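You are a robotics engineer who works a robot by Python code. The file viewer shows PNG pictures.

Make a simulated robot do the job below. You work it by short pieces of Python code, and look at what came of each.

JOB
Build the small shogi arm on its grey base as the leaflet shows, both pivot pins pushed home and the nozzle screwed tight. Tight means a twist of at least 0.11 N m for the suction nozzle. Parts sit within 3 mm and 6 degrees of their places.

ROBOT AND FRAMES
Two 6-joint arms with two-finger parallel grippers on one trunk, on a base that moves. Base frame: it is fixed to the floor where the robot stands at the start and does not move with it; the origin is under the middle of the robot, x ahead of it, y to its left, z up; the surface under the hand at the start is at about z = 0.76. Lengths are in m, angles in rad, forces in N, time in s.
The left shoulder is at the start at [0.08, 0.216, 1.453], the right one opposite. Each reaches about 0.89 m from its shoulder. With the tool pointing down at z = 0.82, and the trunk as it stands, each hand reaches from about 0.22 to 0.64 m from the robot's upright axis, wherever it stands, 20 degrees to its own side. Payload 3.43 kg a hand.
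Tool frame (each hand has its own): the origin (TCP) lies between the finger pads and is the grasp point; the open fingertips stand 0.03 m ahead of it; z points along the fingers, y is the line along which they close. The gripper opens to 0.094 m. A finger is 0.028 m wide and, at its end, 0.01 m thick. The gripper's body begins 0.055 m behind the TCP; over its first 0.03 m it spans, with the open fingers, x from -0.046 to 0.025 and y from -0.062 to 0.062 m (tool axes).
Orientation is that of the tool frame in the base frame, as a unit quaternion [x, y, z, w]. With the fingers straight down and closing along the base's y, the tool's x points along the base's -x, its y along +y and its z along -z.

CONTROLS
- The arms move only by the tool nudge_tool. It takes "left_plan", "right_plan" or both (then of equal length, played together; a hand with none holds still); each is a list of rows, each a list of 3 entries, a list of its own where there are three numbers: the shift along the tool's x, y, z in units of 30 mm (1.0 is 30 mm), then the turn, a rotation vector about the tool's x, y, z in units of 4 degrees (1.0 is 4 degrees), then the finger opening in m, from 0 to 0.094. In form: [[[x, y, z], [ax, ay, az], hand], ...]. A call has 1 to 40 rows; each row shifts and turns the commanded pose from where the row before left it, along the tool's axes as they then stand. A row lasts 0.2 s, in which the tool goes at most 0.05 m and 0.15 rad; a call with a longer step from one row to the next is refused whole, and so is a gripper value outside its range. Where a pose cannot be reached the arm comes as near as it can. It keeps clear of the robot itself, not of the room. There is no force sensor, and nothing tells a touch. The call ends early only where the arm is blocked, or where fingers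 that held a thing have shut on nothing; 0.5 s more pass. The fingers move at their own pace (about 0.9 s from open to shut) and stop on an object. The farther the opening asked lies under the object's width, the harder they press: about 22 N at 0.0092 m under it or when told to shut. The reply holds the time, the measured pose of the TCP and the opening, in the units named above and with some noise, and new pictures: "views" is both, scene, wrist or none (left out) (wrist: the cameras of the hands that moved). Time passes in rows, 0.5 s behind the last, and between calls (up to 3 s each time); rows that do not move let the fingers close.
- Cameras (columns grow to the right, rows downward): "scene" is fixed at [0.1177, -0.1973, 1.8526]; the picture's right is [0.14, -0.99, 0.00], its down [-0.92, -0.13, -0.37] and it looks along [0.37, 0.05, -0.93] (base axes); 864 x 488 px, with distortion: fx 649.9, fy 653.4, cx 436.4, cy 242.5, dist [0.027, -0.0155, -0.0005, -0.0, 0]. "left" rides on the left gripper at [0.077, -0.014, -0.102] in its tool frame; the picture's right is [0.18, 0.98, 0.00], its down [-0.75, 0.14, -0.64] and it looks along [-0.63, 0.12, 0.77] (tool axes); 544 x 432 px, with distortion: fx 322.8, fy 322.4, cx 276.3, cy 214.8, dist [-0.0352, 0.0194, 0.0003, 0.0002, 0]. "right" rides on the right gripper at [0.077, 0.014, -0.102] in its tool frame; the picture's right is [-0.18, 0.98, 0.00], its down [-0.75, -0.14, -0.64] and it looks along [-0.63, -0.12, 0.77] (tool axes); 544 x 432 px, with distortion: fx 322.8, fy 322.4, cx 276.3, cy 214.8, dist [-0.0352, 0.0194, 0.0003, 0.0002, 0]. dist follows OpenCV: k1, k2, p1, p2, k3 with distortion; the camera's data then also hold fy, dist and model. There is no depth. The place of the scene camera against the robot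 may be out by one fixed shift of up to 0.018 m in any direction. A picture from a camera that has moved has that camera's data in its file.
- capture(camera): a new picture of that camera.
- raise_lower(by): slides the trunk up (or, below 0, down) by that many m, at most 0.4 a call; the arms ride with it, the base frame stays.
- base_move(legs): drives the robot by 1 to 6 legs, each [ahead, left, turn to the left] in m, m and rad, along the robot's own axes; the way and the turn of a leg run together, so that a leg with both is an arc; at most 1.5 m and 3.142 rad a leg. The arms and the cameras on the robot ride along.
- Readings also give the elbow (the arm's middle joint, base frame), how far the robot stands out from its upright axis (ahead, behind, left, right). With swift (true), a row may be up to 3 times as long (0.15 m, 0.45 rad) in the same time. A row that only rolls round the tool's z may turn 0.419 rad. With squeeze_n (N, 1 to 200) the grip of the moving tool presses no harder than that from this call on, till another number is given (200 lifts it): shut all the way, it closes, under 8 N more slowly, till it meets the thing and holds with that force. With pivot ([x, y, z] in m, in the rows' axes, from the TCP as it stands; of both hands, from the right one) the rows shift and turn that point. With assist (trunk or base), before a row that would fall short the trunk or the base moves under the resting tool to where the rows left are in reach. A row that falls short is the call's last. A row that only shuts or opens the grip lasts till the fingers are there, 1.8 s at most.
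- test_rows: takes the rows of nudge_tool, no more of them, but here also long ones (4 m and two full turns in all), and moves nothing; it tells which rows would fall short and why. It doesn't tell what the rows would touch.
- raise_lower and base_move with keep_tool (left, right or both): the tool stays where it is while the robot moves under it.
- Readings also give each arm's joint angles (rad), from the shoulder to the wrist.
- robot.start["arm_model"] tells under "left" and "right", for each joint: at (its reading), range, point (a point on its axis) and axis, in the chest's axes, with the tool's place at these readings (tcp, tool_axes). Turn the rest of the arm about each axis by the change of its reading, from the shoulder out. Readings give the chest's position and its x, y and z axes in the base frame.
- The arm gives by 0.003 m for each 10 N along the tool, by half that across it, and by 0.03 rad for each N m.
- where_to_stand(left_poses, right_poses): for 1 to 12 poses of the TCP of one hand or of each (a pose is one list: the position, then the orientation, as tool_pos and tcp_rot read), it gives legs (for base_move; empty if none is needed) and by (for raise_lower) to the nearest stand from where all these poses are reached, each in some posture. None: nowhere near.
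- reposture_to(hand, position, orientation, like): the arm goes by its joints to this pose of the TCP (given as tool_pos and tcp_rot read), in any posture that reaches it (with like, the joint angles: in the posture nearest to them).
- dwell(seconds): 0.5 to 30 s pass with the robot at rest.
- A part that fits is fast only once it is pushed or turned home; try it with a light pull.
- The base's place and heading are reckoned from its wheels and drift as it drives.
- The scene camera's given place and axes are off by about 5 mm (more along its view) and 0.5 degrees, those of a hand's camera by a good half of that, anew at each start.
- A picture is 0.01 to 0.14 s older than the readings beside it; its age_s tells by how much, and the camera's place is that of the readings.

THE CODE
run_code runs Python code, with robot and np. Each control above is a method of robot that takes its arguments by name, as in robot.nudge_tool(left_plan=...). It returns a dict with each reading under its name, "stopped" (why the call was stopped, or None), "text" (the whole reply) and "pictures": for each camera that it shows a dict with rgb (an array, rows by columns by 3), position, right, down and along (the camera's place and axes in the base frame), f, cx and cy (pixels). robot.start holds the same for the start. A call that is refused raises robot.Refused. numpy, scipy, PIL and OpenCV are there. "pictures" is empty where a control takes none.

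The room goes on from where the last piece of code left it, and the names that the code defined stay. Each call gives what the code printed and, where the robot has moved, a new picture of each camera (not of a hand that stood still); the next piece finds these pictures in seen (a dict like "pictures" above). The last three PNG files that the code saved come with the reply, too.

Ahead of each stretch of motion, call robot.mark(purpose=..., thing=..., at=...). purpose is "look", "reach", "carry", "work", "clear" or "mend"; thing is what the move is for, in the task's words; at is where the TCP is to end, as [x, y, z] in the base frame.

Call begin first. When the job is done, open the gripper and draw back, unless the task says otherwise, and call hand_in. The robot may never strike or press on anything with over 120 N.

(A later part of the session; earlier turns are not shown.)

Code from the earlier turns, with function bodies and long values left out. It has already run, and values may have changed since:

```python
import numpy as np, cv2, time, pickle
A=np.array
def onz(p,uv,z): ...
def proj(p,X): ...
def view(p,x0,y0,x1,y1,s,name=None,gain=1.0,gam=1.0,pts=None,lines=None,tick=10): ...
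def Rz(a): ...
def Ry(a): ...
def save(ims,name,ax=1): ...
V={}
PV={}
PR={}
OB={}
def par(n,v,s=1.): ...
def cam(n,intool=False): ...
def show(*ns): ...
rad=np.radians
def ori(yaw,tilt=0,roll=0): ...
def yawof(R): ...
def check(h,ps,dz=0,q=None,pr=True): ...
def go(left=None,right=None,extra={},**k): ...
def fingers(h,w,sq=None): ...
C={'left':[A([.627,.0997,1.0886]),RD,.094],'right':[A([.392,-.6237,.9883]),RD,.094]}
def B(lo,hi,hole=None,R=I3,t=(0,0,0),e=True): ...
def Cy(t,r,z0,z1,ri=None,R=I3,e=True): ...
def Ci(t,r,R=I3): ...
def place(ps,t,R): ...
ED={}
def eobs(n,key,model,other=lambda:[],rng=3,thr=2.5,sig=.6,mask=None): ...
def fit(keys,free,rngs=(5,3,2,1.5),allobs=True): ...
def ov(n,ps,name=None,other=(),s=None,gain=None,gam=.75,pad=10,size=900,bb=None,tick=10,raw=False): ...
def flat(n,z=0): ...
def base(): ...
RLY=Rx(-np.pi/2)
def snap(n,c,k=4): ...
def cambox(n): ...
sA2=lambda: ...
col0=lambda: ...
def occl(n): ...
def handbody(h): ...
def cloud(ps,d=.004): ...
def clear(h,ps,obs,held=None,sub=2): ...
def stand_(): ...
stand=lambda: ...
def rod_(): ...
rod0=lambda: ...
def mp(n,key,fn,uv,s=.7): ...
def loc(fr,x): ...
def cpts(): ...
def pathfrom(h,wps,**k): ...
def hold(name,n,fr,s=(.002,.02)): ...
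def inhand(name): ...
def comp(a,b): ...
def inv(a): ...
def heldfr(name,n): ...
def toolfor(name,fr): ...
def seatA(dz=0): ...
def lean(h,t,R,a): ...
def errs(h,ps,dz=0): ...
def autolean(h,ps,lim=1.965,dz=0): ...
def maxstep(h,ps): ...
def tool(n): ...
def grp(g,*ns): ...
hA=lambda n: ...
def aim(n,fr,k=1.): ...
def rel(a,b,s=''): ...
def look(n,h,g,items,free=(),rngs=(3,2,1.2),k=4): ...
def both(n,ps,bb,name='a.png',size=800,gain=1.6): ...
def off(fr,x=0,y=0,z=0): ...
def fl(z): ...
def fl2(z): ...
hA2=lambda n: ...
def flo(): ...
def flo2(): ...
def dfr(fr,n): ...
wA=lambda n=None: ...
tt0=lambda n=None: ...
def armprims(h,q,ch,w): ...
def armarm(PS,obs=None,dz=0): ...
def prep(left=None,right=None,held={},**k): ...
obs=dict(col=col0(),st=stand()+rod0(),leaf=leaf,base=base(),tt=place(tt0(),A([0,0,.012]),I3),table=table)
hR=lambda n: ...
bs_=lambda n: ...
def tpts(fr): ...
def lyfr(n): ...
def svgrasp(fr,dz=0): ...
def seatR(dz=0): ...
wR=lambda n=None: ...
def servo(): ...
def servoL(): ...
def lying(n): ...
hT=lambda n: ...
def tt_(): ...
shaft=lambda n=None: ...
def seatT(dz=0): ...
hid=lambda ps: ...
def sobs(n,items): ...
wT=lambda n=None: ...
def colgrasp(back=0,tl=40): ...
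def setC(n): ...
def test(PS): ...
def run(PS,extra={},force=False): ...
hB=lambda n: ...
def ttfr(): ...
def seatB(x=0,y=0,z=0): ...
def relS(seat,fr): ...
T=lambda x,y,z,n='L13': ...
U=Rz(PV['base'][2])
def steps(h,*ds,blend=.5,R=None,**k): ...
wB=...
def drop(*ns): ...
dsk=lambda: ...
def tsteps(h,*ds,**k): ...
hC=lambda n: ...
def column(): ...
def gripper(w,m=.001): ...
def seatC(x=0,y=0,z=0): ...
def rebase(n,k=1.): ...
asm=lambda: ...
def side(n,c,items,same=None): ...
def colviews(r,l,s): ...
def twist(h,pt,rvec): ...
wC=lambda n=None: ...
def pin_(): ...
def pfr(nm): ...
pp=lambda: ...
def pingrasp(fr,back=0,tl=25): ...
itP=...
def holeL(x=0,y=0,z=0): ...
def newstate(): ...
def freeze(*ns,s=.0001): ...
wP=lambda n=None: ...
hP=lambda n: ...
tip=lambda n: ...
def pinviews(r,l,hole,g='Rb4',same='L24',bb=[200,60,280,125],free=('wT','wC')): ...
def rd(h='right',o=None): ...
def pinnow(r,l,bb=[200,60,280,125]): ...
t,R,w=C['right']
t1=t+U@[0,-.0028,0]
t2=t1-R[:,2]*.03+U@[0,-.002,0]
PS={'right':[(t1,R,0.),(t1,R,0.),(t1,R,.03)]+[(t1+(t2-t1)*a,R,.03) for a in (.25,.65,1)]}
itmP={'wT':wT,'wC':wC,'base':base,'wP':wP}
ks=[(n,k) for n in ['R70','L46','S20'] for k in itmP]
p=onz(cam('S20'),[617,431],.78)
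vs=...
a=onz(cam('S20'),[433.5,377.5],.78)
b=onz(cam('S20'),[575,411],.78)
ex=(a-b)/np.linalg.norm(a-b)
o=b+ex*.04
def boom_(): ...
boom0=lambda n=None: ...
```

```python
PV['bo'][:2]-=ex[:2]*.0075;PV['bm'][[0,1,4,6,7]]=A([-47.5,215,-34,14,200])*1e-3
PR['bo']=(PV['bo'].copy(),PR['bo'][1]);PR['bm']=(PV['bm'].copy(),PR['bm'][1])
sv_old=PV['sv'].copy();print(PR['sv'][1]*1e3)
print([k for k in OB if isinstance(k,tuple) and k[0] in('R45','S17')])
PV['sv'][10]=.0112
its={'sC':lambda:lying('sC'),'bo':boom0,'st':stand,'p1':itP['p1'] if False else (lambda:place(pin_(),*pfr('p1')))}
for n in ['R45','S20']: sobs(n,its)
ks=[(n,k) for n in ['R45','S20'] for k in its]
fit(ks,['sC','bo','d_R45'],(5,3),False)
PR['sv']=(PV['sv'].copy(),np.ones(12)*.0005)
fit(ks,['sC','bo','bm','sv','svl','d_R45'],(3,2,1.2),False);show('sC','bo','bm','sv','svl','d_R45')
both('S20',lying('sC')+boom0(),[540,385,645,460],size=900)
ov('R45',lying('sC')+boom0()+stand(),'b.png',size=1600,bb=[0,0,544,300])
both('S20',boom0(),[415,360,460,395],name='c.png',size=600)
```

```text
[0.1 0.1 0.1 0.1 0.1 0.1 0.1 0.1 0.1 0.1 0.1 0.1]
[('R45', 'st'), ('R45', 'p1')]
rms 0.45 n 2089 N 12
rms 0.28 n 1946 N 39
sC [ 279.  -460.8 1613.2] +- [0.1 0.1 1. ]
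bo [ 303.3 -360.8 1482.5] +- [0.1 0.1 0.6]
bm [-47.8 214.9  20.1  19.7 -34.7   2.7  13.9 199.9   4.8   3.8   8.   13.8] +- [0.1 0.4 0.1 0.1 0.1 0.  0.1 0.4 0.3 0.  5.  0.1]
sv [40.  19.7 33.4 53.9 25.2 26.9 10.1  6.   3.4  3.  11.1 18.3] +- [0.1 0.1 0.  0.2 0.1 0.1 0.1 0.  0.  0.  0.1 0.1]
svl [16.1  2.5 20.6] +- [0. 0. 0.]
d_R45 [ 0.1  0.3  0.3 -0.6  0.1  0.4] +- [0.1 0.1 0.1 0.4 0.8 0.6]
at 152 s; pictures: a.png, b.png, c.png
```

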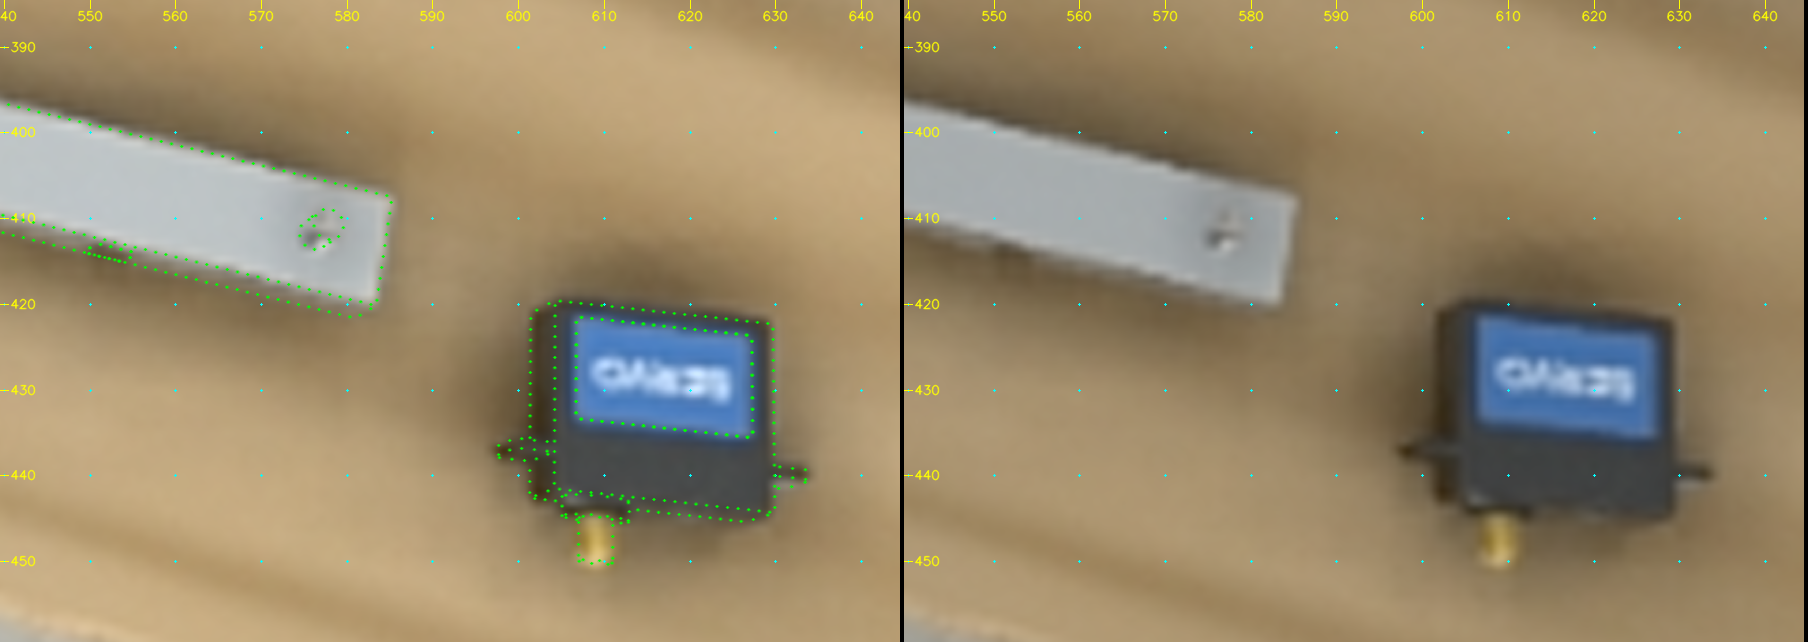

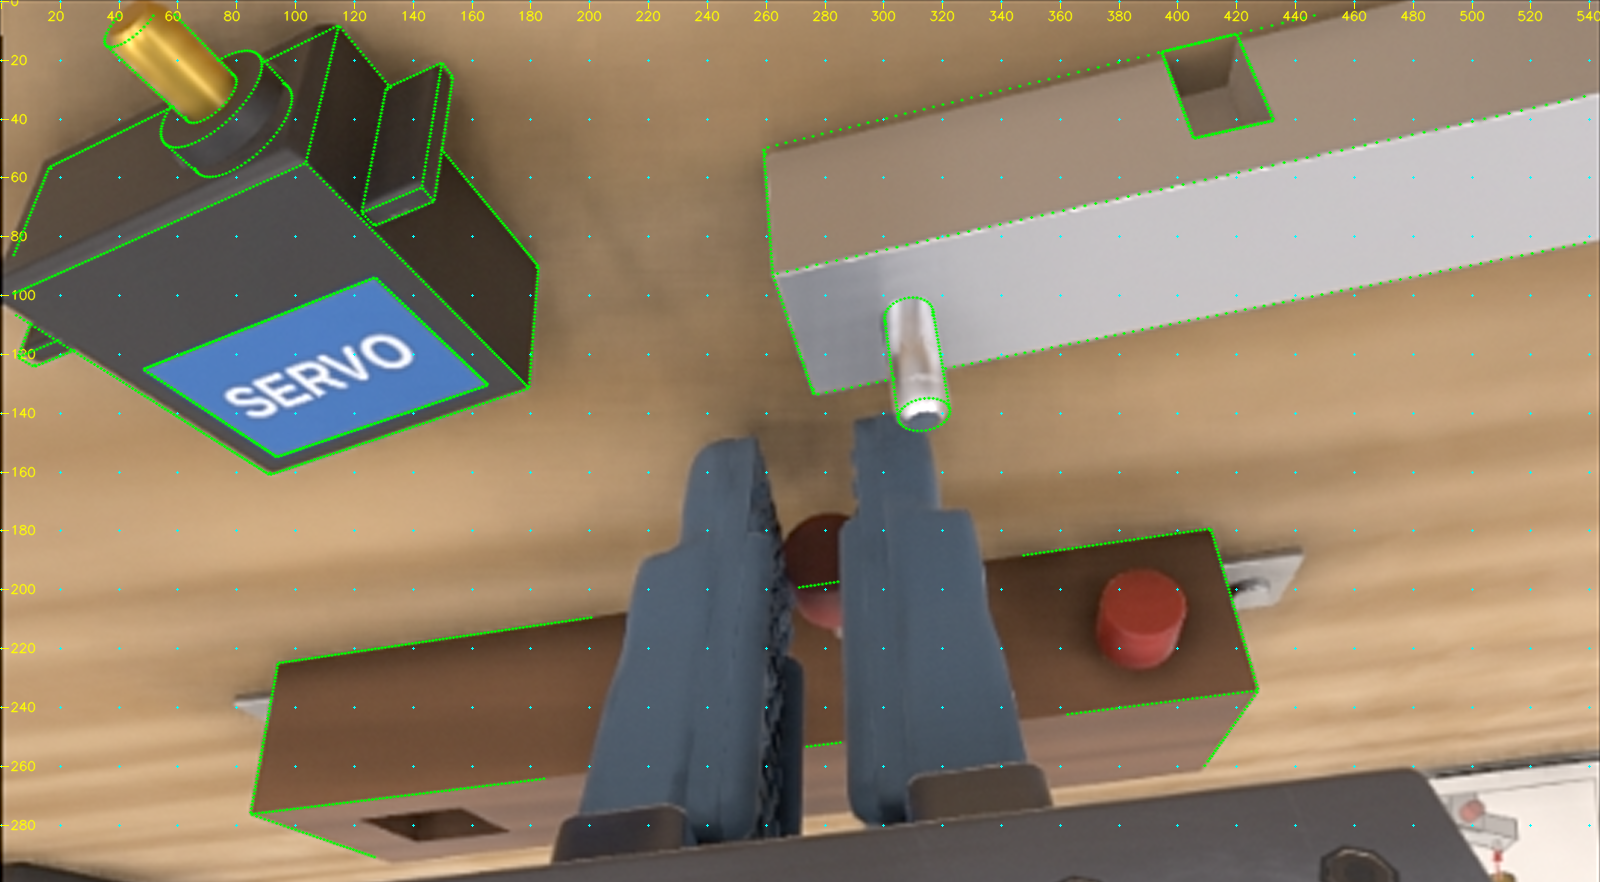

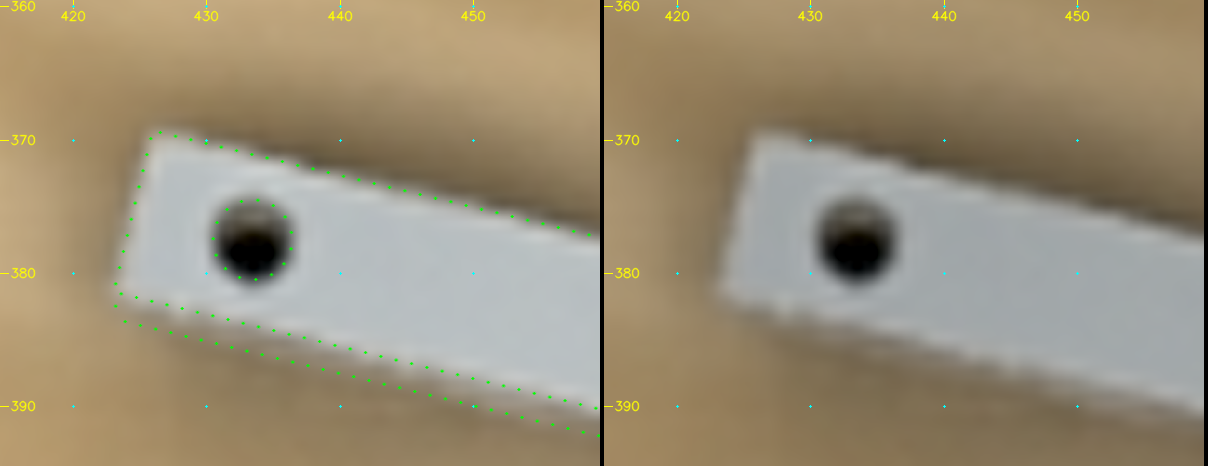

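```python
PV['sv'][:]=sv_old;PV['sv'][10]=.0107;PV['svl'][:]=[.0161,.0025,.0208];freeze('sv','svl')
fit(ks,['sC'],(2,1.2),False);show('sC','wB')
def colfr(): return dfr(seatC(),'wC')
def seatS(x=0,y=0,z=0):
    b=PV['cbr'];return comp(colfr(),(A([(b[0]+b[1])/2+x*1e-3,b[2]-.0027-.0013+y*1e-3,b[3]+PV['sv'][1]/2+z*1e-3]),Rz(np.pi)@RLY))
gC=svgrasp(lyfr('sC'));print(gC[0],yawof(gC[1]))
tS=comp(seatS(),comp(inv(lyfr('sC')),gC));print(tS[0],colfr()[0])
for dz in (0,-.03,-.06):
    print('dz',dz)
    for tl in (0,-8): check('right',[(gC[0],gC[1]@Ry(rad(-tl)),.06)],dz=dz)
    for z in (0,.04):check('right',[(tS[0]+[0,0,z],tS[1],.06)],dz=dz)
print(np.round(ori(0,10),3),np.round(ori(0)@Ry(rad(-10)),3))
print(robot.start['arm_model']['right'])
print(obs.keys())
```

```text
rms 0.45 n 937 N 3
sC [ 278.8 -460.7 1605.2] +- [0.  0.  0.7]
wB [-0.2  0.4 -0.  10.6 -4.6  1.2] +- [0.]
[ 0.2862 -0.4604  0.8025] 1.9732993606484748
[0.6173 0.1117 1.0036] [0.5791 0.1267 0.8102]
dz 0
right 1 rows err 0.0000 margin [1.   1.1  1.15 2.86 0.64 2.1 ] end [ 0.87 -0.05  1.42  0.   -1.36 -0.91] elbow [ 0.09 -0.23  1.11] minz 1.11 maxdq 0.00
right 1 rows err 0.0000 margin [1.06 1.15 1.21 2.76 0.56 2.18] end [ 0.81 -0.    1.35 -0.1  -1.45 -0.82] elbow [ 0.11 -0.24  1.11] minz 1.11 maxdq 0.00
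right 1 rows err 0.0000 margin [1.32 1.16 0.33 2.86 0.64 2.32] end [-0.55  1.    0.36 -0.   -1.37  0.69] elbow [ 0.36 -0.05  1.31] minz 1.31 maxdq 0.00
right 1 rows err 0.0000 margin [1.32 1.24 0.62 2.86 0.43 2.32] end [-0.55  0.92  0.65 -0.   -1.58  0.69] elbow [ 0.35 -0.05  1.28] minz 1.28 maxdq 0.00
dz -0.03
right 1 rows err 0.0000 margin [1.   1.07 1.03 2.86 0.54 2.1 ] end [ 0.87 -0.08  1.54  0.   -1.46 -0.91] elbow [ 0.09 -0.22  1.08] minz 1.08 maxdq 0.00
right 1 rows err 0.0000 margin [1.06 1.13 1.09 2.76 0.46 2.17] end [ 0.81 -0.02  1.48 -0.1  -1.55 -0.83] elbow [ 0.1  -0.24  1.08] minz 1.08 maxdq 0.00
right 1 rows err 0.0000 margin [1.32 1.23 0.57 2.86 0.47 2.32] end [-0.55  0.93  0.61 -0.   -1.54  0.69] elbow [ 0.35 -0.05  1.26] minz 1.26 maxdq 0.00
right 1 rows err 0.0000 margin [1.32 1.25 0.73 2.86 0.33 2.32] end [-0.55  0.91  0.77 -0.   -1.68  0.69] elbow [ 0.34 -0.05  1.25] minz 1.25 maxdq 0.00
dz -0.06
right 1 rows err 0.0000 margin [1.   1.06 0.92 2.86 0.45 2.1 ] end [ 0.87 -0.09  1.65  0.   -1.56 -0.91] elbow [ 0.08 -0.22  1.05] minz 1.05 maxdq 0.00
right 1 rows err 0.0000 margin [1.06 1.11 0.98 2.76 0.36 2.16] end [ 0.81 -0.04  1.59 -0.1  -1.64 -0.84] elbow [ 0.1  -0.23  1.05] minz 1.05 maxdq 0.00
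right 1 rows err 0.0000 margin [1.32 1.25 0.7  2.86 0.36 2.32] end [-0.55  0.91  0.73 -0.   -1.65  0.69] elbow [ 0.34 -0.05  1.22] minz 1.22 maxdq 0.00
right 1 rows err 0.0000 margin [1.32 1.25 0.82 2.86 0.24 2.32] end [-0.55  0.92  0.85 -0.   -1.77  0.68] elbow [ 0.34 -0.05  1.22] minz 1.22 maxdq 0.00
[[-0.985  0.     0.174]
 [ 0.     1.     0.   ]
 [-0.174  0.    -0.985]] [[-0.985  0.     0.174]
 [ 0.     1.     0.   ]
 [-0.174  0.    -0.985]]
{'at': [0.91961, 0.47159, 0.0, 1.36223, 0.0, -1.83382, -0.91961], 'range': [[-1.8675, 1.8675], [-1.15192, 2.16421], [0.0, 0.0], [0.03491, 2.56563], [-2.86234, 2.86234], [-2.00713, 2.00713], [-3.00197, 3.00197]], 'point': [[0.0796, -0.2154, 0.1021], [0.0796, -0.2155, 0.0003], [0.1096, -0.2548, -0.0966], [0.1995, -0.3727, -0.3058], [0.2648, -0.4584, -0.315], [0.3912, -0.6242, -0.2588], [0.3912, -0.6242, -0.3288]], 'axis': [[0.0003, -0.0001, -1.0], [-0.7953, -0.6062, -0.0001], [0.0, 0.0, 0.0], [-0.7953, -0.6062, -0.0001], [0.5852, -0.7679, 0.2603], [-0.7954, -0.6061, 0.0], [0.0002, -0.0002, -1.0]], 'slides': [False, False, False, False, False, False, False], 'tcp': [0.3912, -0.6242, -0.4638], 'tool_axes': [[-1.0, 0.0, -0.0002], [0.0, 1.0, -0.0002], [0.0002, -0.0002, -1.0]]}
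dict_keys(['st', 'leaf', 'base', 'table', 'col', 'pins'])
at 152 s; pictures: none, as the robot has not moved
```

```python
obs['boom']=boom0()[:2];obs['sC']=lying('sC');obs['base']=obs['base']+wP();obs['col']=wC()
obs['small']=[Cy([.329,.018,.76],.014,0,.02),Cy([.448,.116,.76],.01,0,.03)]
obs['col']=[p for p in obs['col']]
pre=gC[0]+[0,0,.022]
robot.mark(purpose='reach',thing='third servo',at=list(gC[0]))
PS=prep(right=[(A([.455,.10,.92]),ori(-7,15),.04,.03),(A([.42,-.12,.92]),ori(-3,5),.052,.048),(A([.31,-.43,.875]),gC[1],.052,.048),(pre+[0,0,.02],None,None,.03),(pre,None,None,.012)])
print(test(PS))
```

```text
right 20 rows err 0.0000 margin [1.   0.95 0.7  2.53 0.36 1.98] end [ 0.87 -0.07  1.51  0.   -1.44 -0.91] elbow [ 0.09 -0.22  1.11] minz 1.11 maxdq 0.18
  step 0.047 0.047
right clear {'body-col': (27.5, 0), 'fing-base': (19.8, 0), 'fing-col': (28.7, 0), 'fing-boom': (15.8, 19), 'fing-sC': (15.5, 19)}
arm-arm 0.031 @0 links-obs 0.075 @0
every row is in reach
at 152 s; pictures: scene
```

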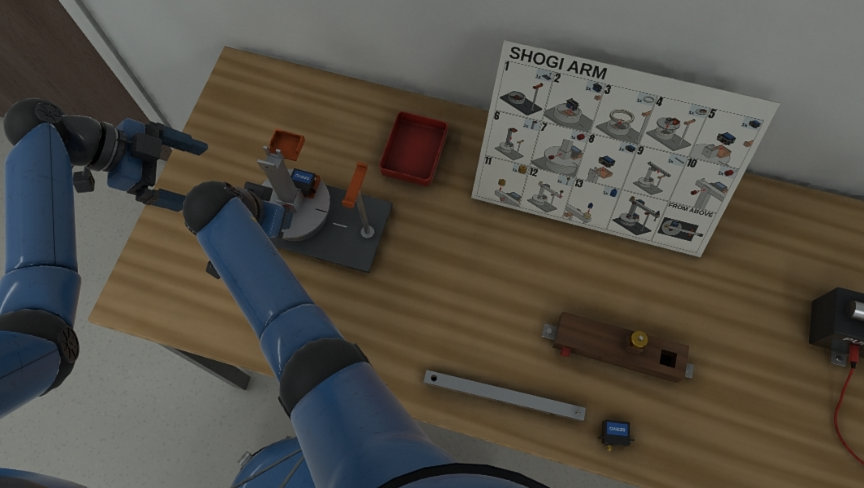

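```python
run(PS)
look('R71','right','Rc1',{'sC':lambda n:lying('sC'),'bo':boom0,'st':lambda n:stand()},free=('g_Rc1',),rngs=(8,5,3,2,1.2))
ov('R71',lying('sC')+boom0()+stand()+rod0(),'a.png',size=1500,bb=[0,0,544,300])
rel(gC,tool('R71'),'tool vs grasp')
```

```text
right cmd [ 0.2862 -0.4604  0.8245] read-cmd [ 2.6 -0.2  2.9] [ 2.  -2.   5.6] fk-cmd [1.6 0.2 3.4] [ 2.4 -1.7  5.2] w 0.0507
rms 0.4 n 939 N 12
d_R71 [ 0.1 -0.   0.2 -1.4  0.7 -0.4] +- [0.5 0.5 0.5 1.4 1.4 1.3]
g_Rc1 [ 0.4 -0.   0.8 -5.6  2.8 -1.7] +- [0.5 0.5 0.5 1.7 1.5 1.5]
tool vs grasp mm [ -2.18   0.13 -25.74] deg [ 0.3   0.08 -0.14]
at 156 s; pictures: scene, right, a.png
```

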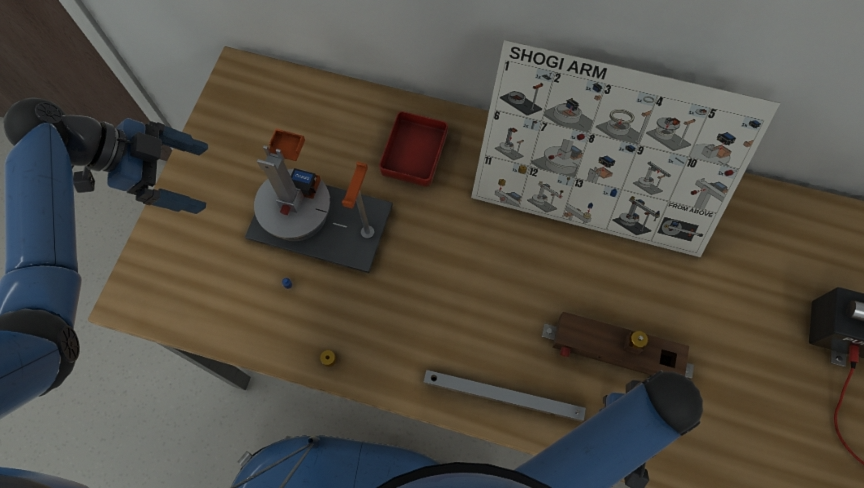

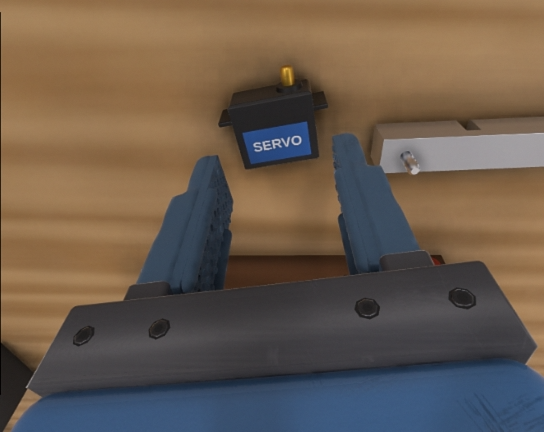

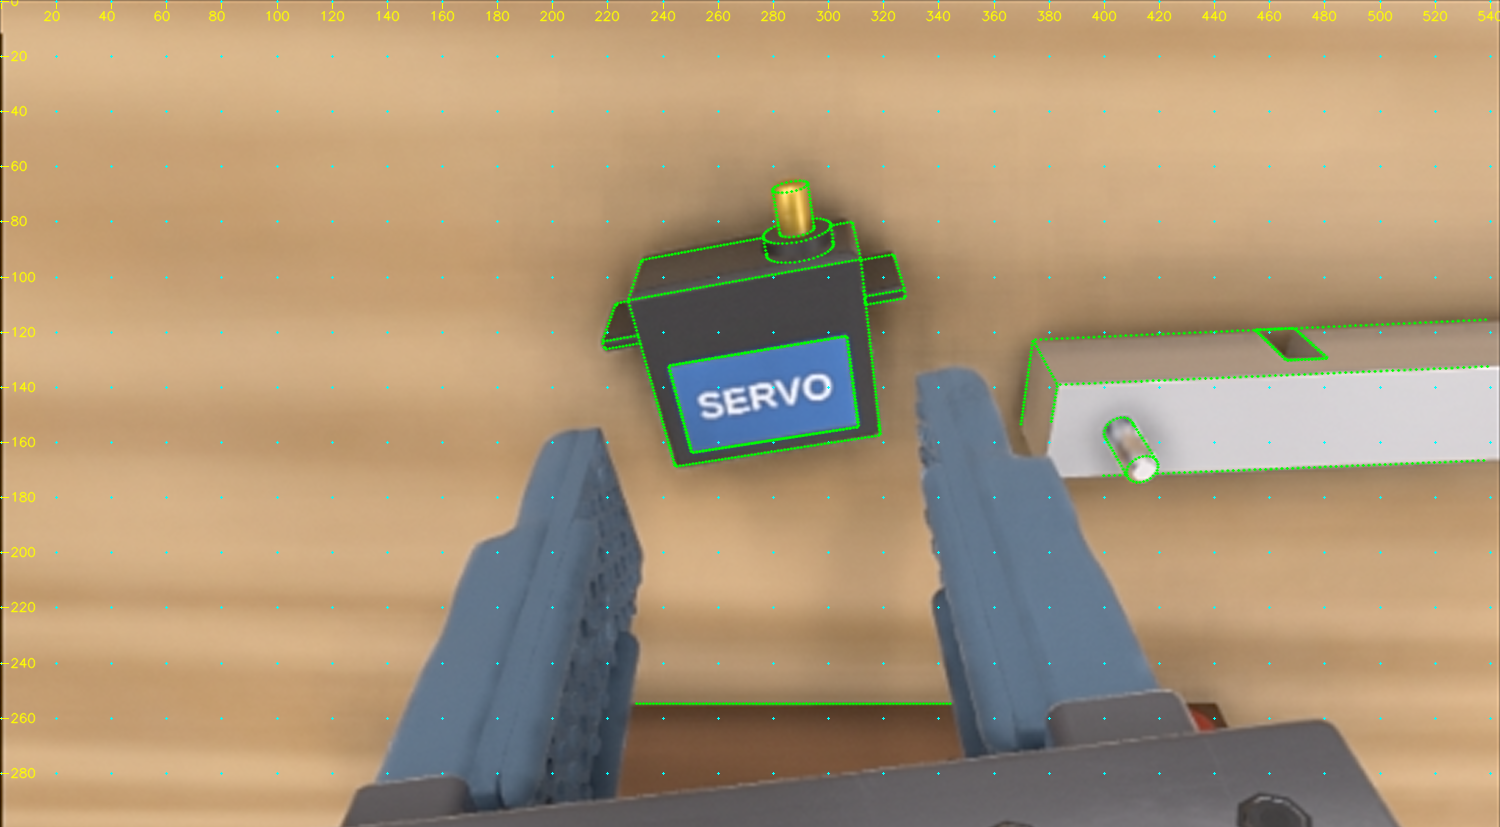

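```python
print(np.round(inhand('hB')[0]*1e3,1))
snap('S21','scene')
tg=aim('R71',off(gC,x=-.8,z=-.5))
go(right=[(tg[0]+[0,0,.008],tg[1],None,.01),(tg[0],None,None,.005)])
fingers('right',0.)
look('R72','right','Rc1',{'bo':boom0,'st':lambda n:stand()},rngs=(4,2,1.2))
hold('hS','R72',lyfr('sC'));hS=lambda n:place(servoL(),*heldfr('hS',n))
eobs('R72','hS',lambda:hS('R72'));fit([('R72','hS')],['hS'],(4,2,1.2),False);show('hS');print(np.round(inhand('hS')[0]*1e3,1))
ov('R72',hS('R72')+boom0()+stand(),'a.png',size=1500,bb=[150,50,544,300])
```

```text
[-9.8  0.3 33.4]
right cmd [ 0.2848 -0.4606  0.7992] read-cmd [1.7 0.2 2. ] [-3.2 -0.8  8. ] fk-cmd [ 2.1 -0.6  3.4] [-3.6 -1.1  9.5] w 0.0507
right cmd [ 0.2848 -0.4606  0.7992] read-cmd [2.1 0.3 1.7] [-3.2 -0.8  8. ] fk-cmd [ 2.2 -0.2  2.8] [-4.2 -0.3  7.7] w 0.0389
rms 0.42 n 334 N 6
d_R72 [-0.6 -0.4  0.7 -0.1  2.3 -0.5] +- [0.2 0.1 0.2 1.2 1.3 1.1]
rms 0.34 n 557 N 6
hS [-0.8 -0.4  0.6 28.9 -3.7  7.9] +- [0.1 0.1 0.1 2.3 2.5 4.9]
[-8.4 -0.2 33.1]
at 159 s; pictures: scene, right, a.png
```

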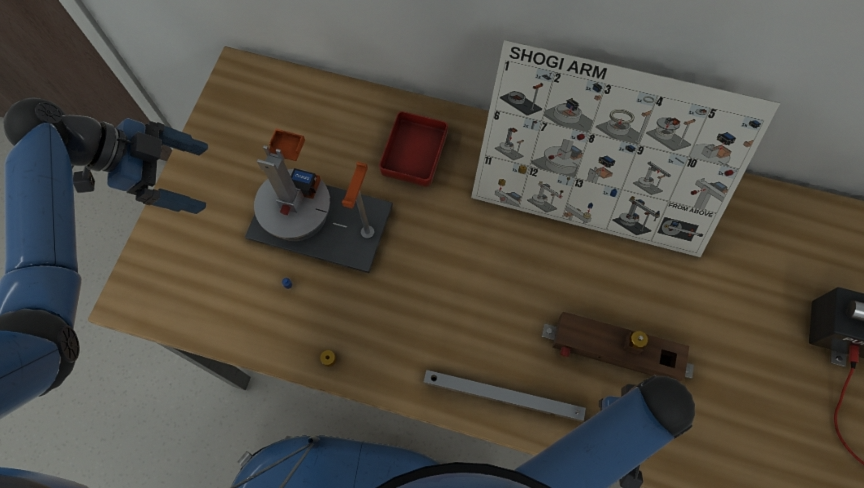

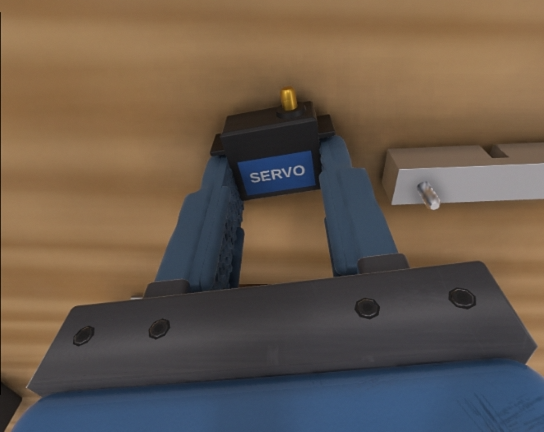

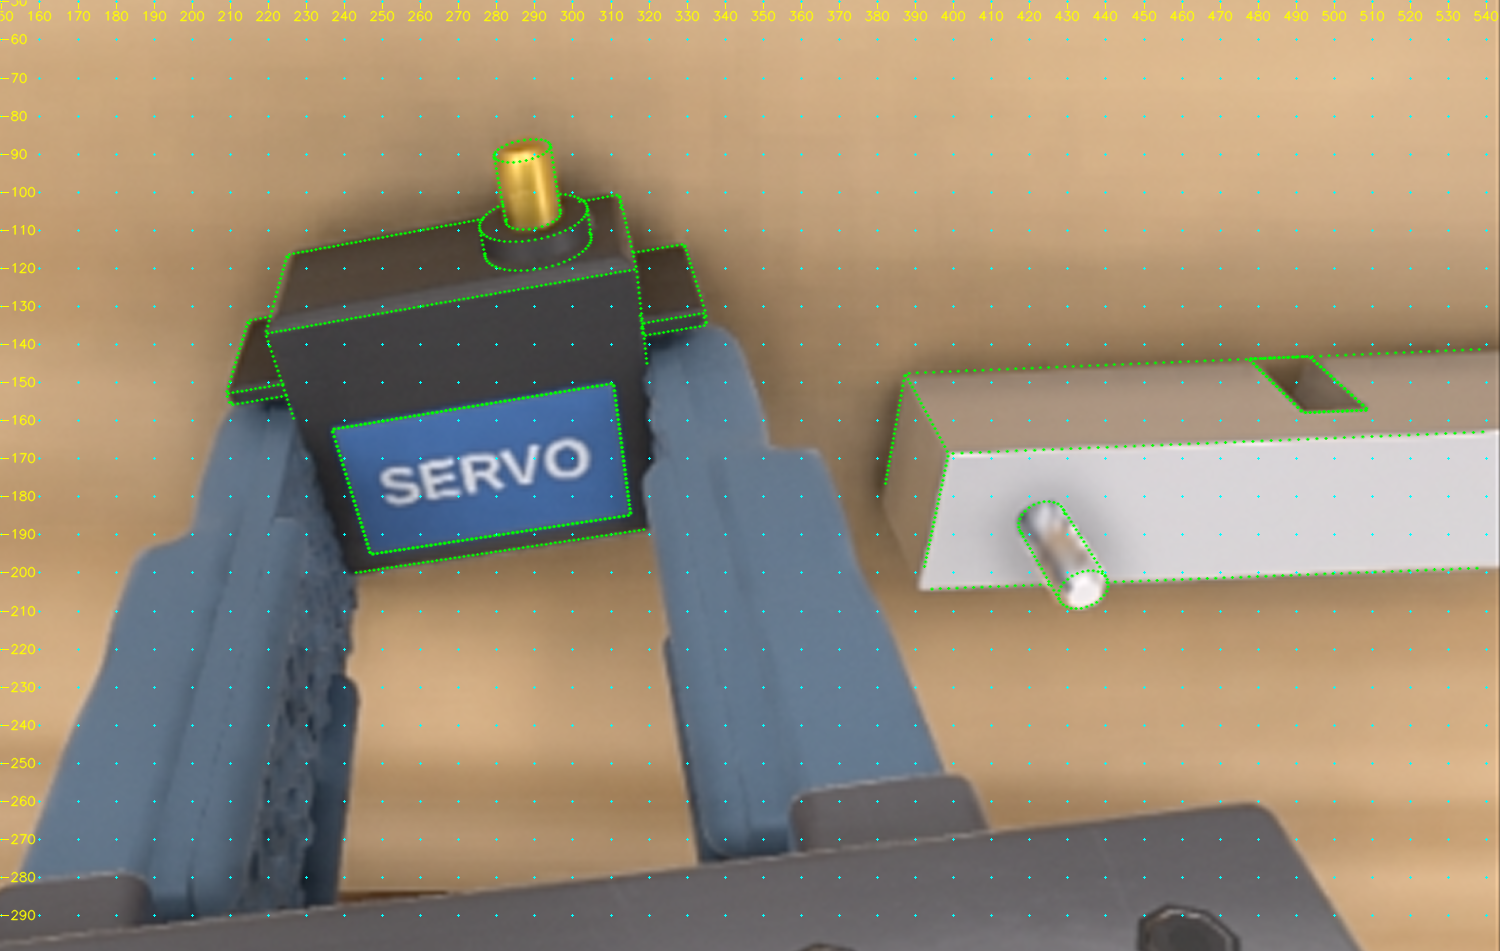

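```python
PR['hS']=(np.zeros(6),A([.001,.0001,.0004,.0007,.01,.005]));fit([('R72','hS')],['hS'],(2,1.2),False);show('hS');freeze('hS',s=.0002)
obs.pop('sC')
heldS=place(servo(),*inhand('hS'))
pre=toolfor('hS',seatS(z=23))
t=C['right'][0];tl,Rl,_=C['left']
PS=prep(right=[(t+[0,0,.03],None,None,.015),(A([.33,-.40,.90]),None,None,.04),(A([.46,-.18,1.02]),ori(-4),None,.048),(A([.58,.06,1.06]),pre[1],None,.045),(pre[0]+[0,0,.02],None,None,.025),(pre[0],None,None,.008)],
        left=[(tl+[0,0,.058],None,None,.006)],held={'right':heldS})
print(test(PS))
```

```text
rms 0.38 n 535 N 6
hS [-0.9  0.1 -0.1  0.7 -4.4  6.4] +- [0.1 0.1 0.  0.7 2.1 3.6]
lean [0, 0, 0, 0, 0, 0, 0, 0, 2, 3, 3, 4, 5, 4, 3, 3, 2, 0, 0, 0, 0, 0, 0, 0]
left 24 rows err 0.0000 margin [1.47 1.47 1.12 2.11 0.19 1.33] end [ 0.4   0.32  1.44  0.75 -1.81 -1.55] elbow [0.22 0.27 1.14] minz 1.14 maxdq 0.01
  step 0.003 0.000
left clear {}
right 24 rows err 0.0000 margin [0.99 1.02 0.52 2.86 0.05 2.09] end [-0.55  0.94  0.56  0.   -1.5   0.69] elbow [ 0.35 -0.05  1.29] minz 1.11 maxdq 0.18
  step 0.047 0.025
right clear {'fing-table': (12.2, 0), 'held-table': (-1.3, 0), 'held-boom': (20.5, 3), 'held-col': (2.0, 23), 'fing-col': (14.2, 23)}
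arm-arm 0.082 @23 links-obs 0.111 @0
every row is in reach
at 159 s; pictures: scene
```

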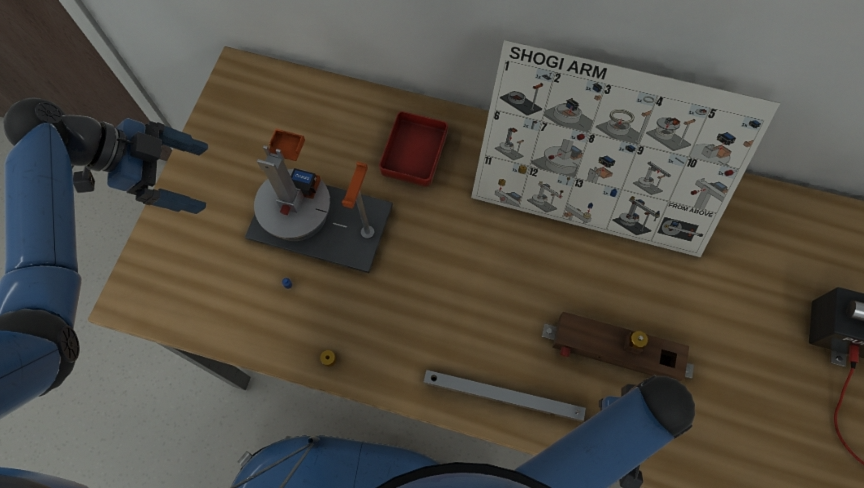

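```python
pre=toolfor('hS',seatS(y=1,z=25))
robot.mark(purpose='carry',thing='third servo',at=list(toolfor('hS',seatS())[0]))
PS=prep(right=[(t+[0,0,.03],None,None,.015),(A([.33,-.40,.90]),None,None,.04),(A([.47,-.18,1.02]),ori(-4),None,.048),(A([.585,.06,1.06]),pre[1],None,.045),(pre[0]+[0,0,.02],None,None,.025),(pre[0],None,None,.008)],
        left=[(tl+[0,0,.058],None,None,.006)],held={'right':heldS})
run(PS)
newstate()
for k in [k for k in OB if isinstance(k,tuple) and k[1]=='wP']: OB.pop(k);ED.pop(k,None)
snap('R73','right');grp('Rc2','R73');snap('L47','left');grp('Lw4','L47');snap('S22','scene')
ov('R73',hS('R73')+wC()+wT()+base(),'a.png',size=1500,bb=[50,0,500,280])
ov('L47',hS('R73')+wC()+wT()+base(),'b.png',size=1300,bb=[150,0,420,280])
```

```text
lean [0, 0, 0, 0, 0, 0, 0, 0, 1, 2, 3, 4, 4, 4, 3, 2, 1, 0, 0, 0, 0, 0, 0, 0]
left 24 rows err 0.0000 margin [1.47 1.47 1.12 2.11 0.19 1.33] end [ 0.4   0.32  1.44  0.75 -1.81 -1.55] elbow [0.22 0.27 1.14] minz 1.14 maxdq 0.01
  step 0.003 0.000
left clear {}
right 24 rows err 0.0000 margin [0.99 1.02 0.52 2.86 0.04 2.09] end [-0.55  0.95  0.56  0.   -1.51  0.69] elbow [ 0.35 -0.05  1.29] minz 1.11 maxdq 0.18
  step 0.047 0.030
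right clear {'fing-table': (12.2, 0), 'held-table': (-1.4, 0), 'held-boom': (20.7, 3), 'held-col': (3.0, 23), 'fing-col': (16.2, 23)}
arm-arm 0.083 @23 links-obs 0.111 @0
left cmd [0.5452 0.2632 1.0121] read-cmd [-0.1 -3.  -2.3] [ 6.   1.3 -1.6] fk-cmd [ 0.4 -3.  -1.7] [ 5.7  0.3 -1.4] w 0.0927
right cmd [0.6188 0.1118 1.0286] read-cmd [0.3 0.3 2. ] [ 2.1 -5.1  6. ] fk-cmd [-0.2 -0.1  1.9] [-0.2 -4.5  5.2] w 0.0389
at 164 s; pictures: scene, right, left, a.png, b.png
```

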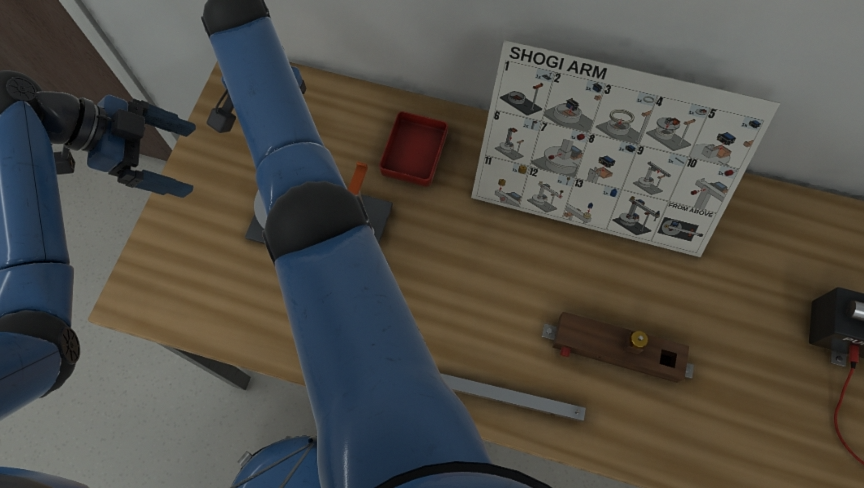

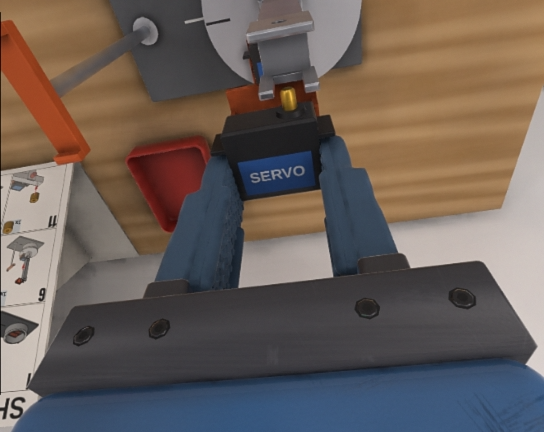

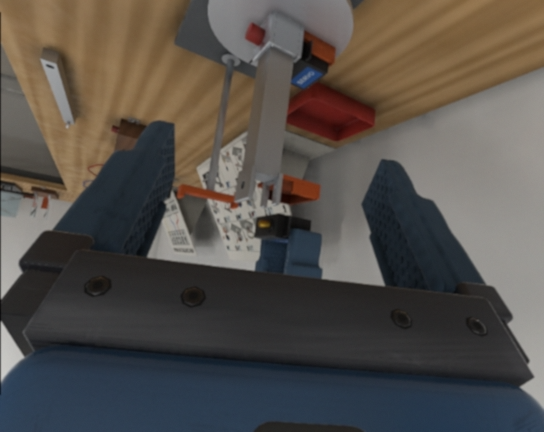

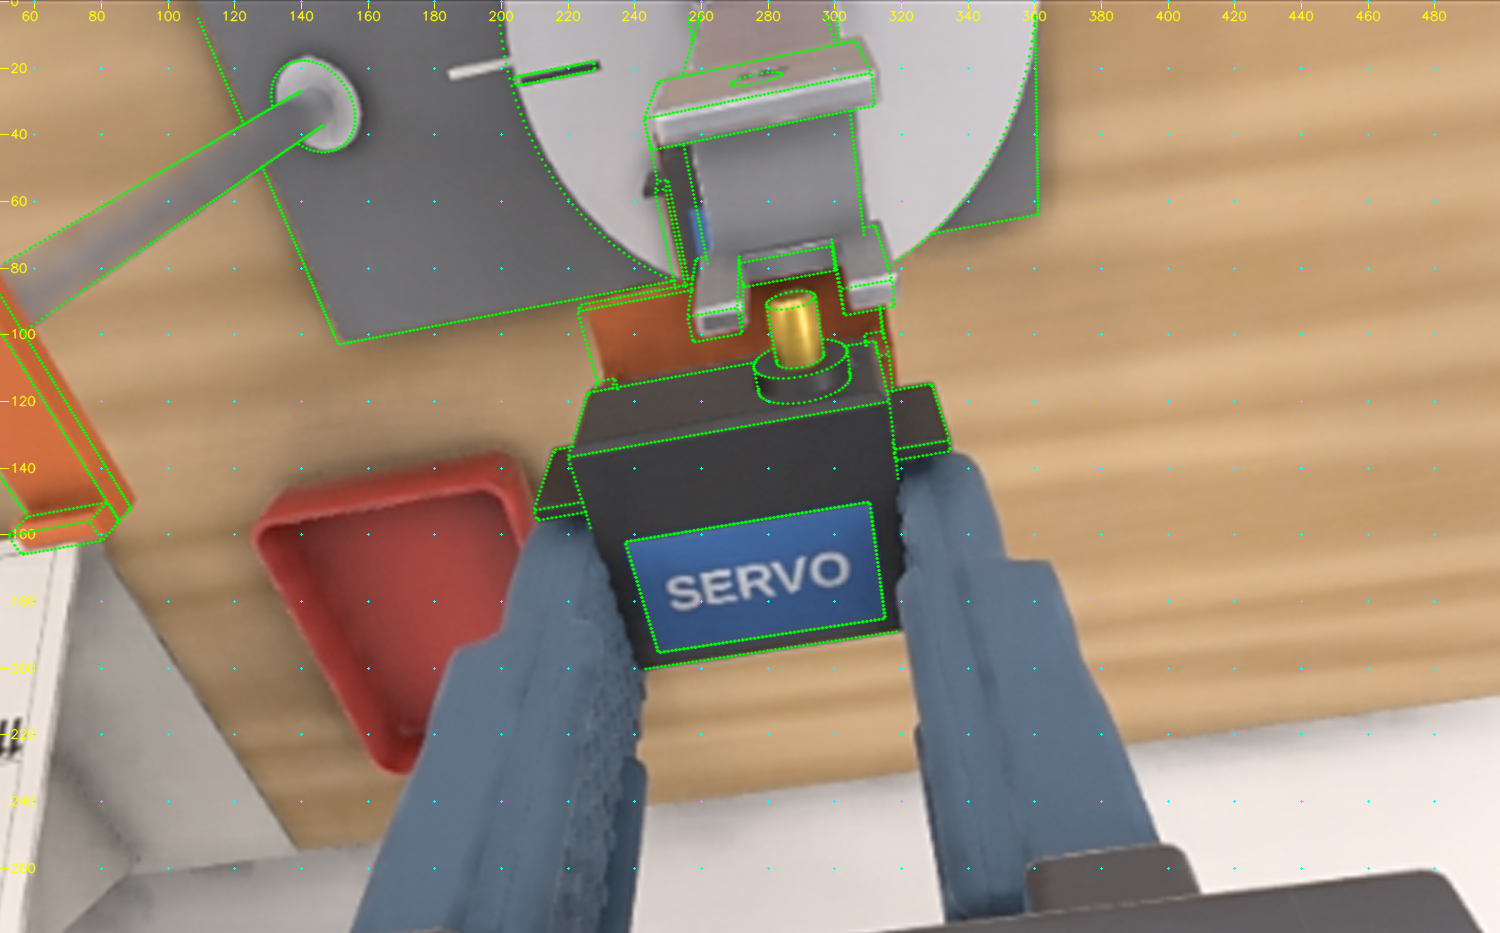

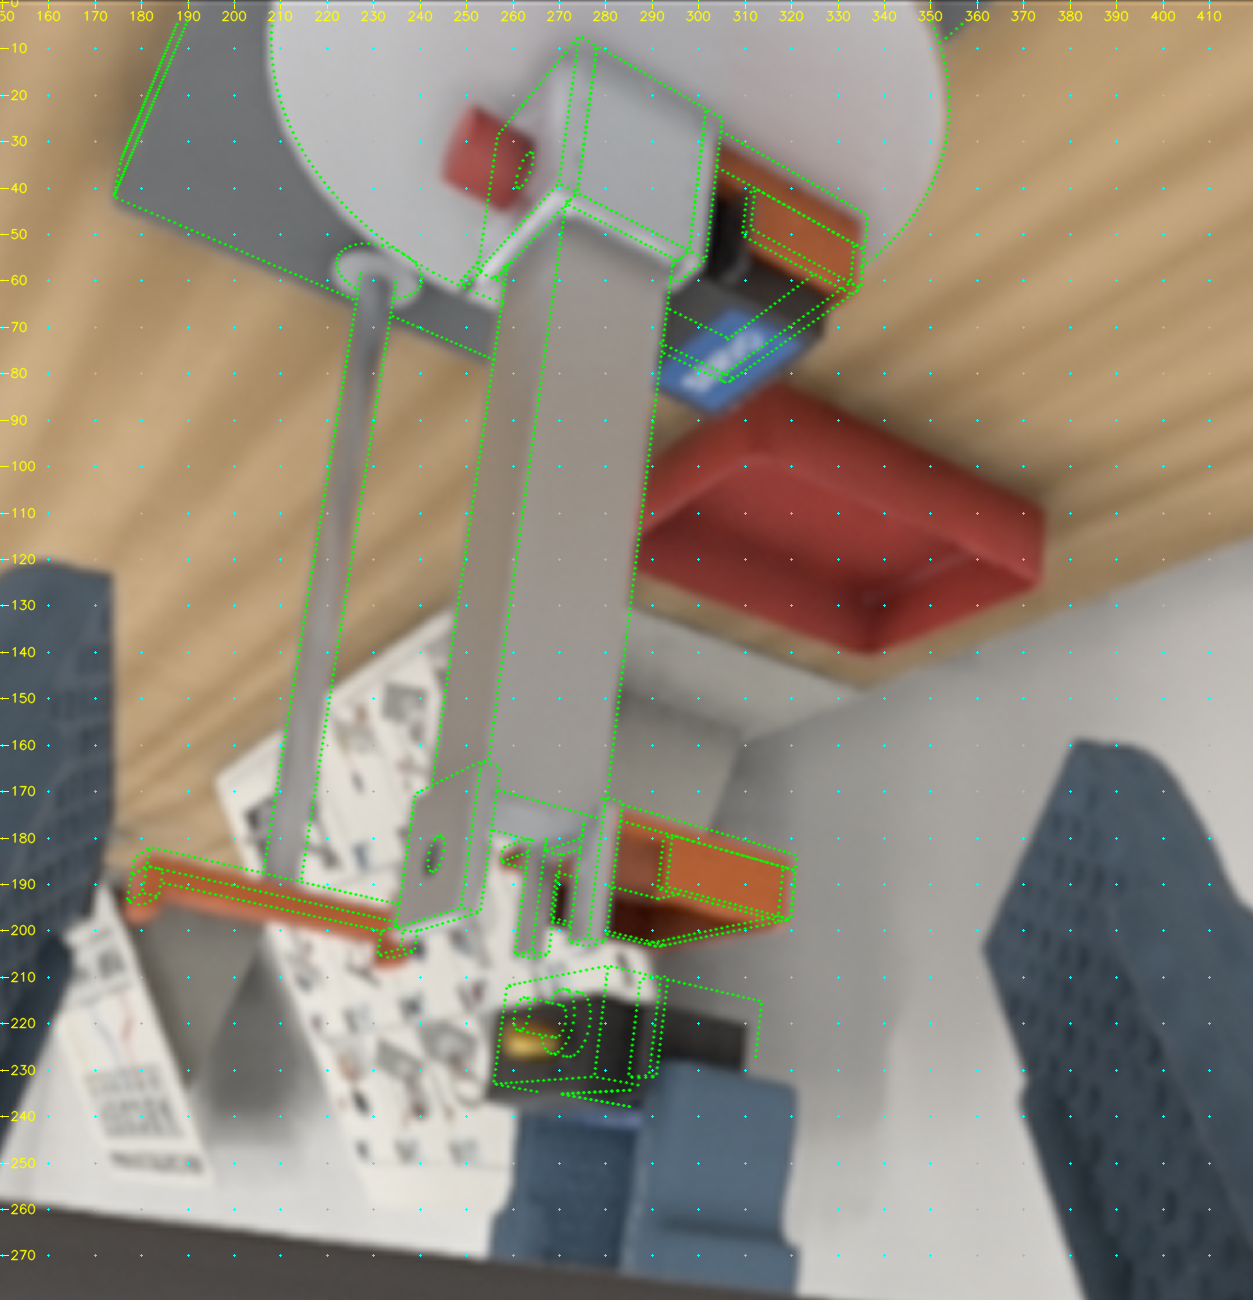

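```python
PV['g_Rc2'][:3]=[-.0015,0,.003]
def itS(r): return {'wT':wT,'wC':wC,'base':base,'hS':lambda:hS(r),'wP':wP,'wB':wB}
it=itS('R73')
for n in ['R73','L47']: sobs(n,it)
itb={k:v for k,v in it.items() if k!='hS'}
sobs('S21',itb)
ks=[(n,k) for n in ['R73','L47'] for k in it]+[('S21',k) for k in itb]
fit(ks,['d_R73','d_L47','g_Rc2','g_Lw4','d_S21'],(4,3),False);show('g_Rc2','g_Lw4','d_S21')
old={k:PV[k].copy() for k in ['colm','cbr','chole','cear','post']}
for k in old: PR[k]=(PV[k].copy(),np.ones(len(PV[k]))*(.0005 if k!='post' else .001))
fit(ks,['d_R73','d_L47','g_Rc2','g_Lw4','d_S21','wT','wC',*old],(3,2,1.2),False);show('g_Rc2','g_Lw4','d_R73','d_L47','wT','wC',*old)
rel(seatS(),heldfr('hS','R73'),'servo');rel(colfr(),heldfr('hS','R73'),'servo in col')
both('R73',hS('R73')+wC()+wT()+base(),[205,0,345,160],size=900)
both('L47',hS('R73')+wC()+wT()+base(),[170,150,330,250],name='b.png',size=950)
```

```text
rms 0.47 n 3572 N 30
g_Rc2 [-0.8 -0.2  0.6 -0.7 -1.7  3.6] +- [0.5 0.5 0.5 1.4 1.4 1.4]
g_Lw4 [ 0.7 -0.4 -0.4  4.9  1.6 -0.4] +- [0.5 0.6 0.5 1.4 1.4 1.4]
d_S21 [ 0.1  0.   0.1  0.1 -0.   0.1] +- [0.2 0.2 0.3 0.2 0.2 0.3]
rms 0.35 n 3347 N 67
g_Rc2 [-0.4  0.2  0.6 -2.1 -0.3  2.3] +- [0.5 0.6 0.6 1.5 1.4 1.4]
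g_Lw4 [ 0.8  1.5 -2.5 -2.5  1.2 -1.3] +- [0.6 0.6 0.6 1.6 1.5 1.5]
d_R73 [-0.1  0.   0.1 -0.5 -0.1  0.6] +- [0.5 0.5 0.5 1.4 1.3 1.3]
d_L47 [ 0.2  0.4 -0.6 -0.6  0.3 -0.3] +- [0.5 0.5 0.5 1.4 1.4 1.4]
wT [ 0.5  0.1  0.6  2.9 -8.1 -7.9] +- [0.1 0.1 0.2 1.7 1.8 1.6]
wC [-0.1  0.   0.8 -2.9  7.9  8.6] +- [0.2 0.2 0.3 2.  2.4 2.4]
colm [ 12.  150.1 172.7  14.3   2.7 146.8   7.3 152.9] +- [0.  0.3 0.3 0.1 0.  0.4 0.1 0.3]
cbr [-13.5  33.5  53.7 149.4 159.5   2.5  26. ] +- [0.1 0.1 0.2 0.3 0.5 0.2 0.3]
chole [160.2   3.5] +- [0.3 0.2]
cear [13.7] +- [0.]
post [134.8   4.9   8.   36.  193.2 200.  206.1] +- [0.1 0.  0.  0.1 0.2 0.2 0.2]
servo mm [  0.21 -29.42  -0.38] deg [-0.4  -0.41  0.18]
servo in col mm [  9.8   50.04 188.75] deg [  -0.26  127.43 -126.54]
at 164 s; pictures: a.png, b.png
```

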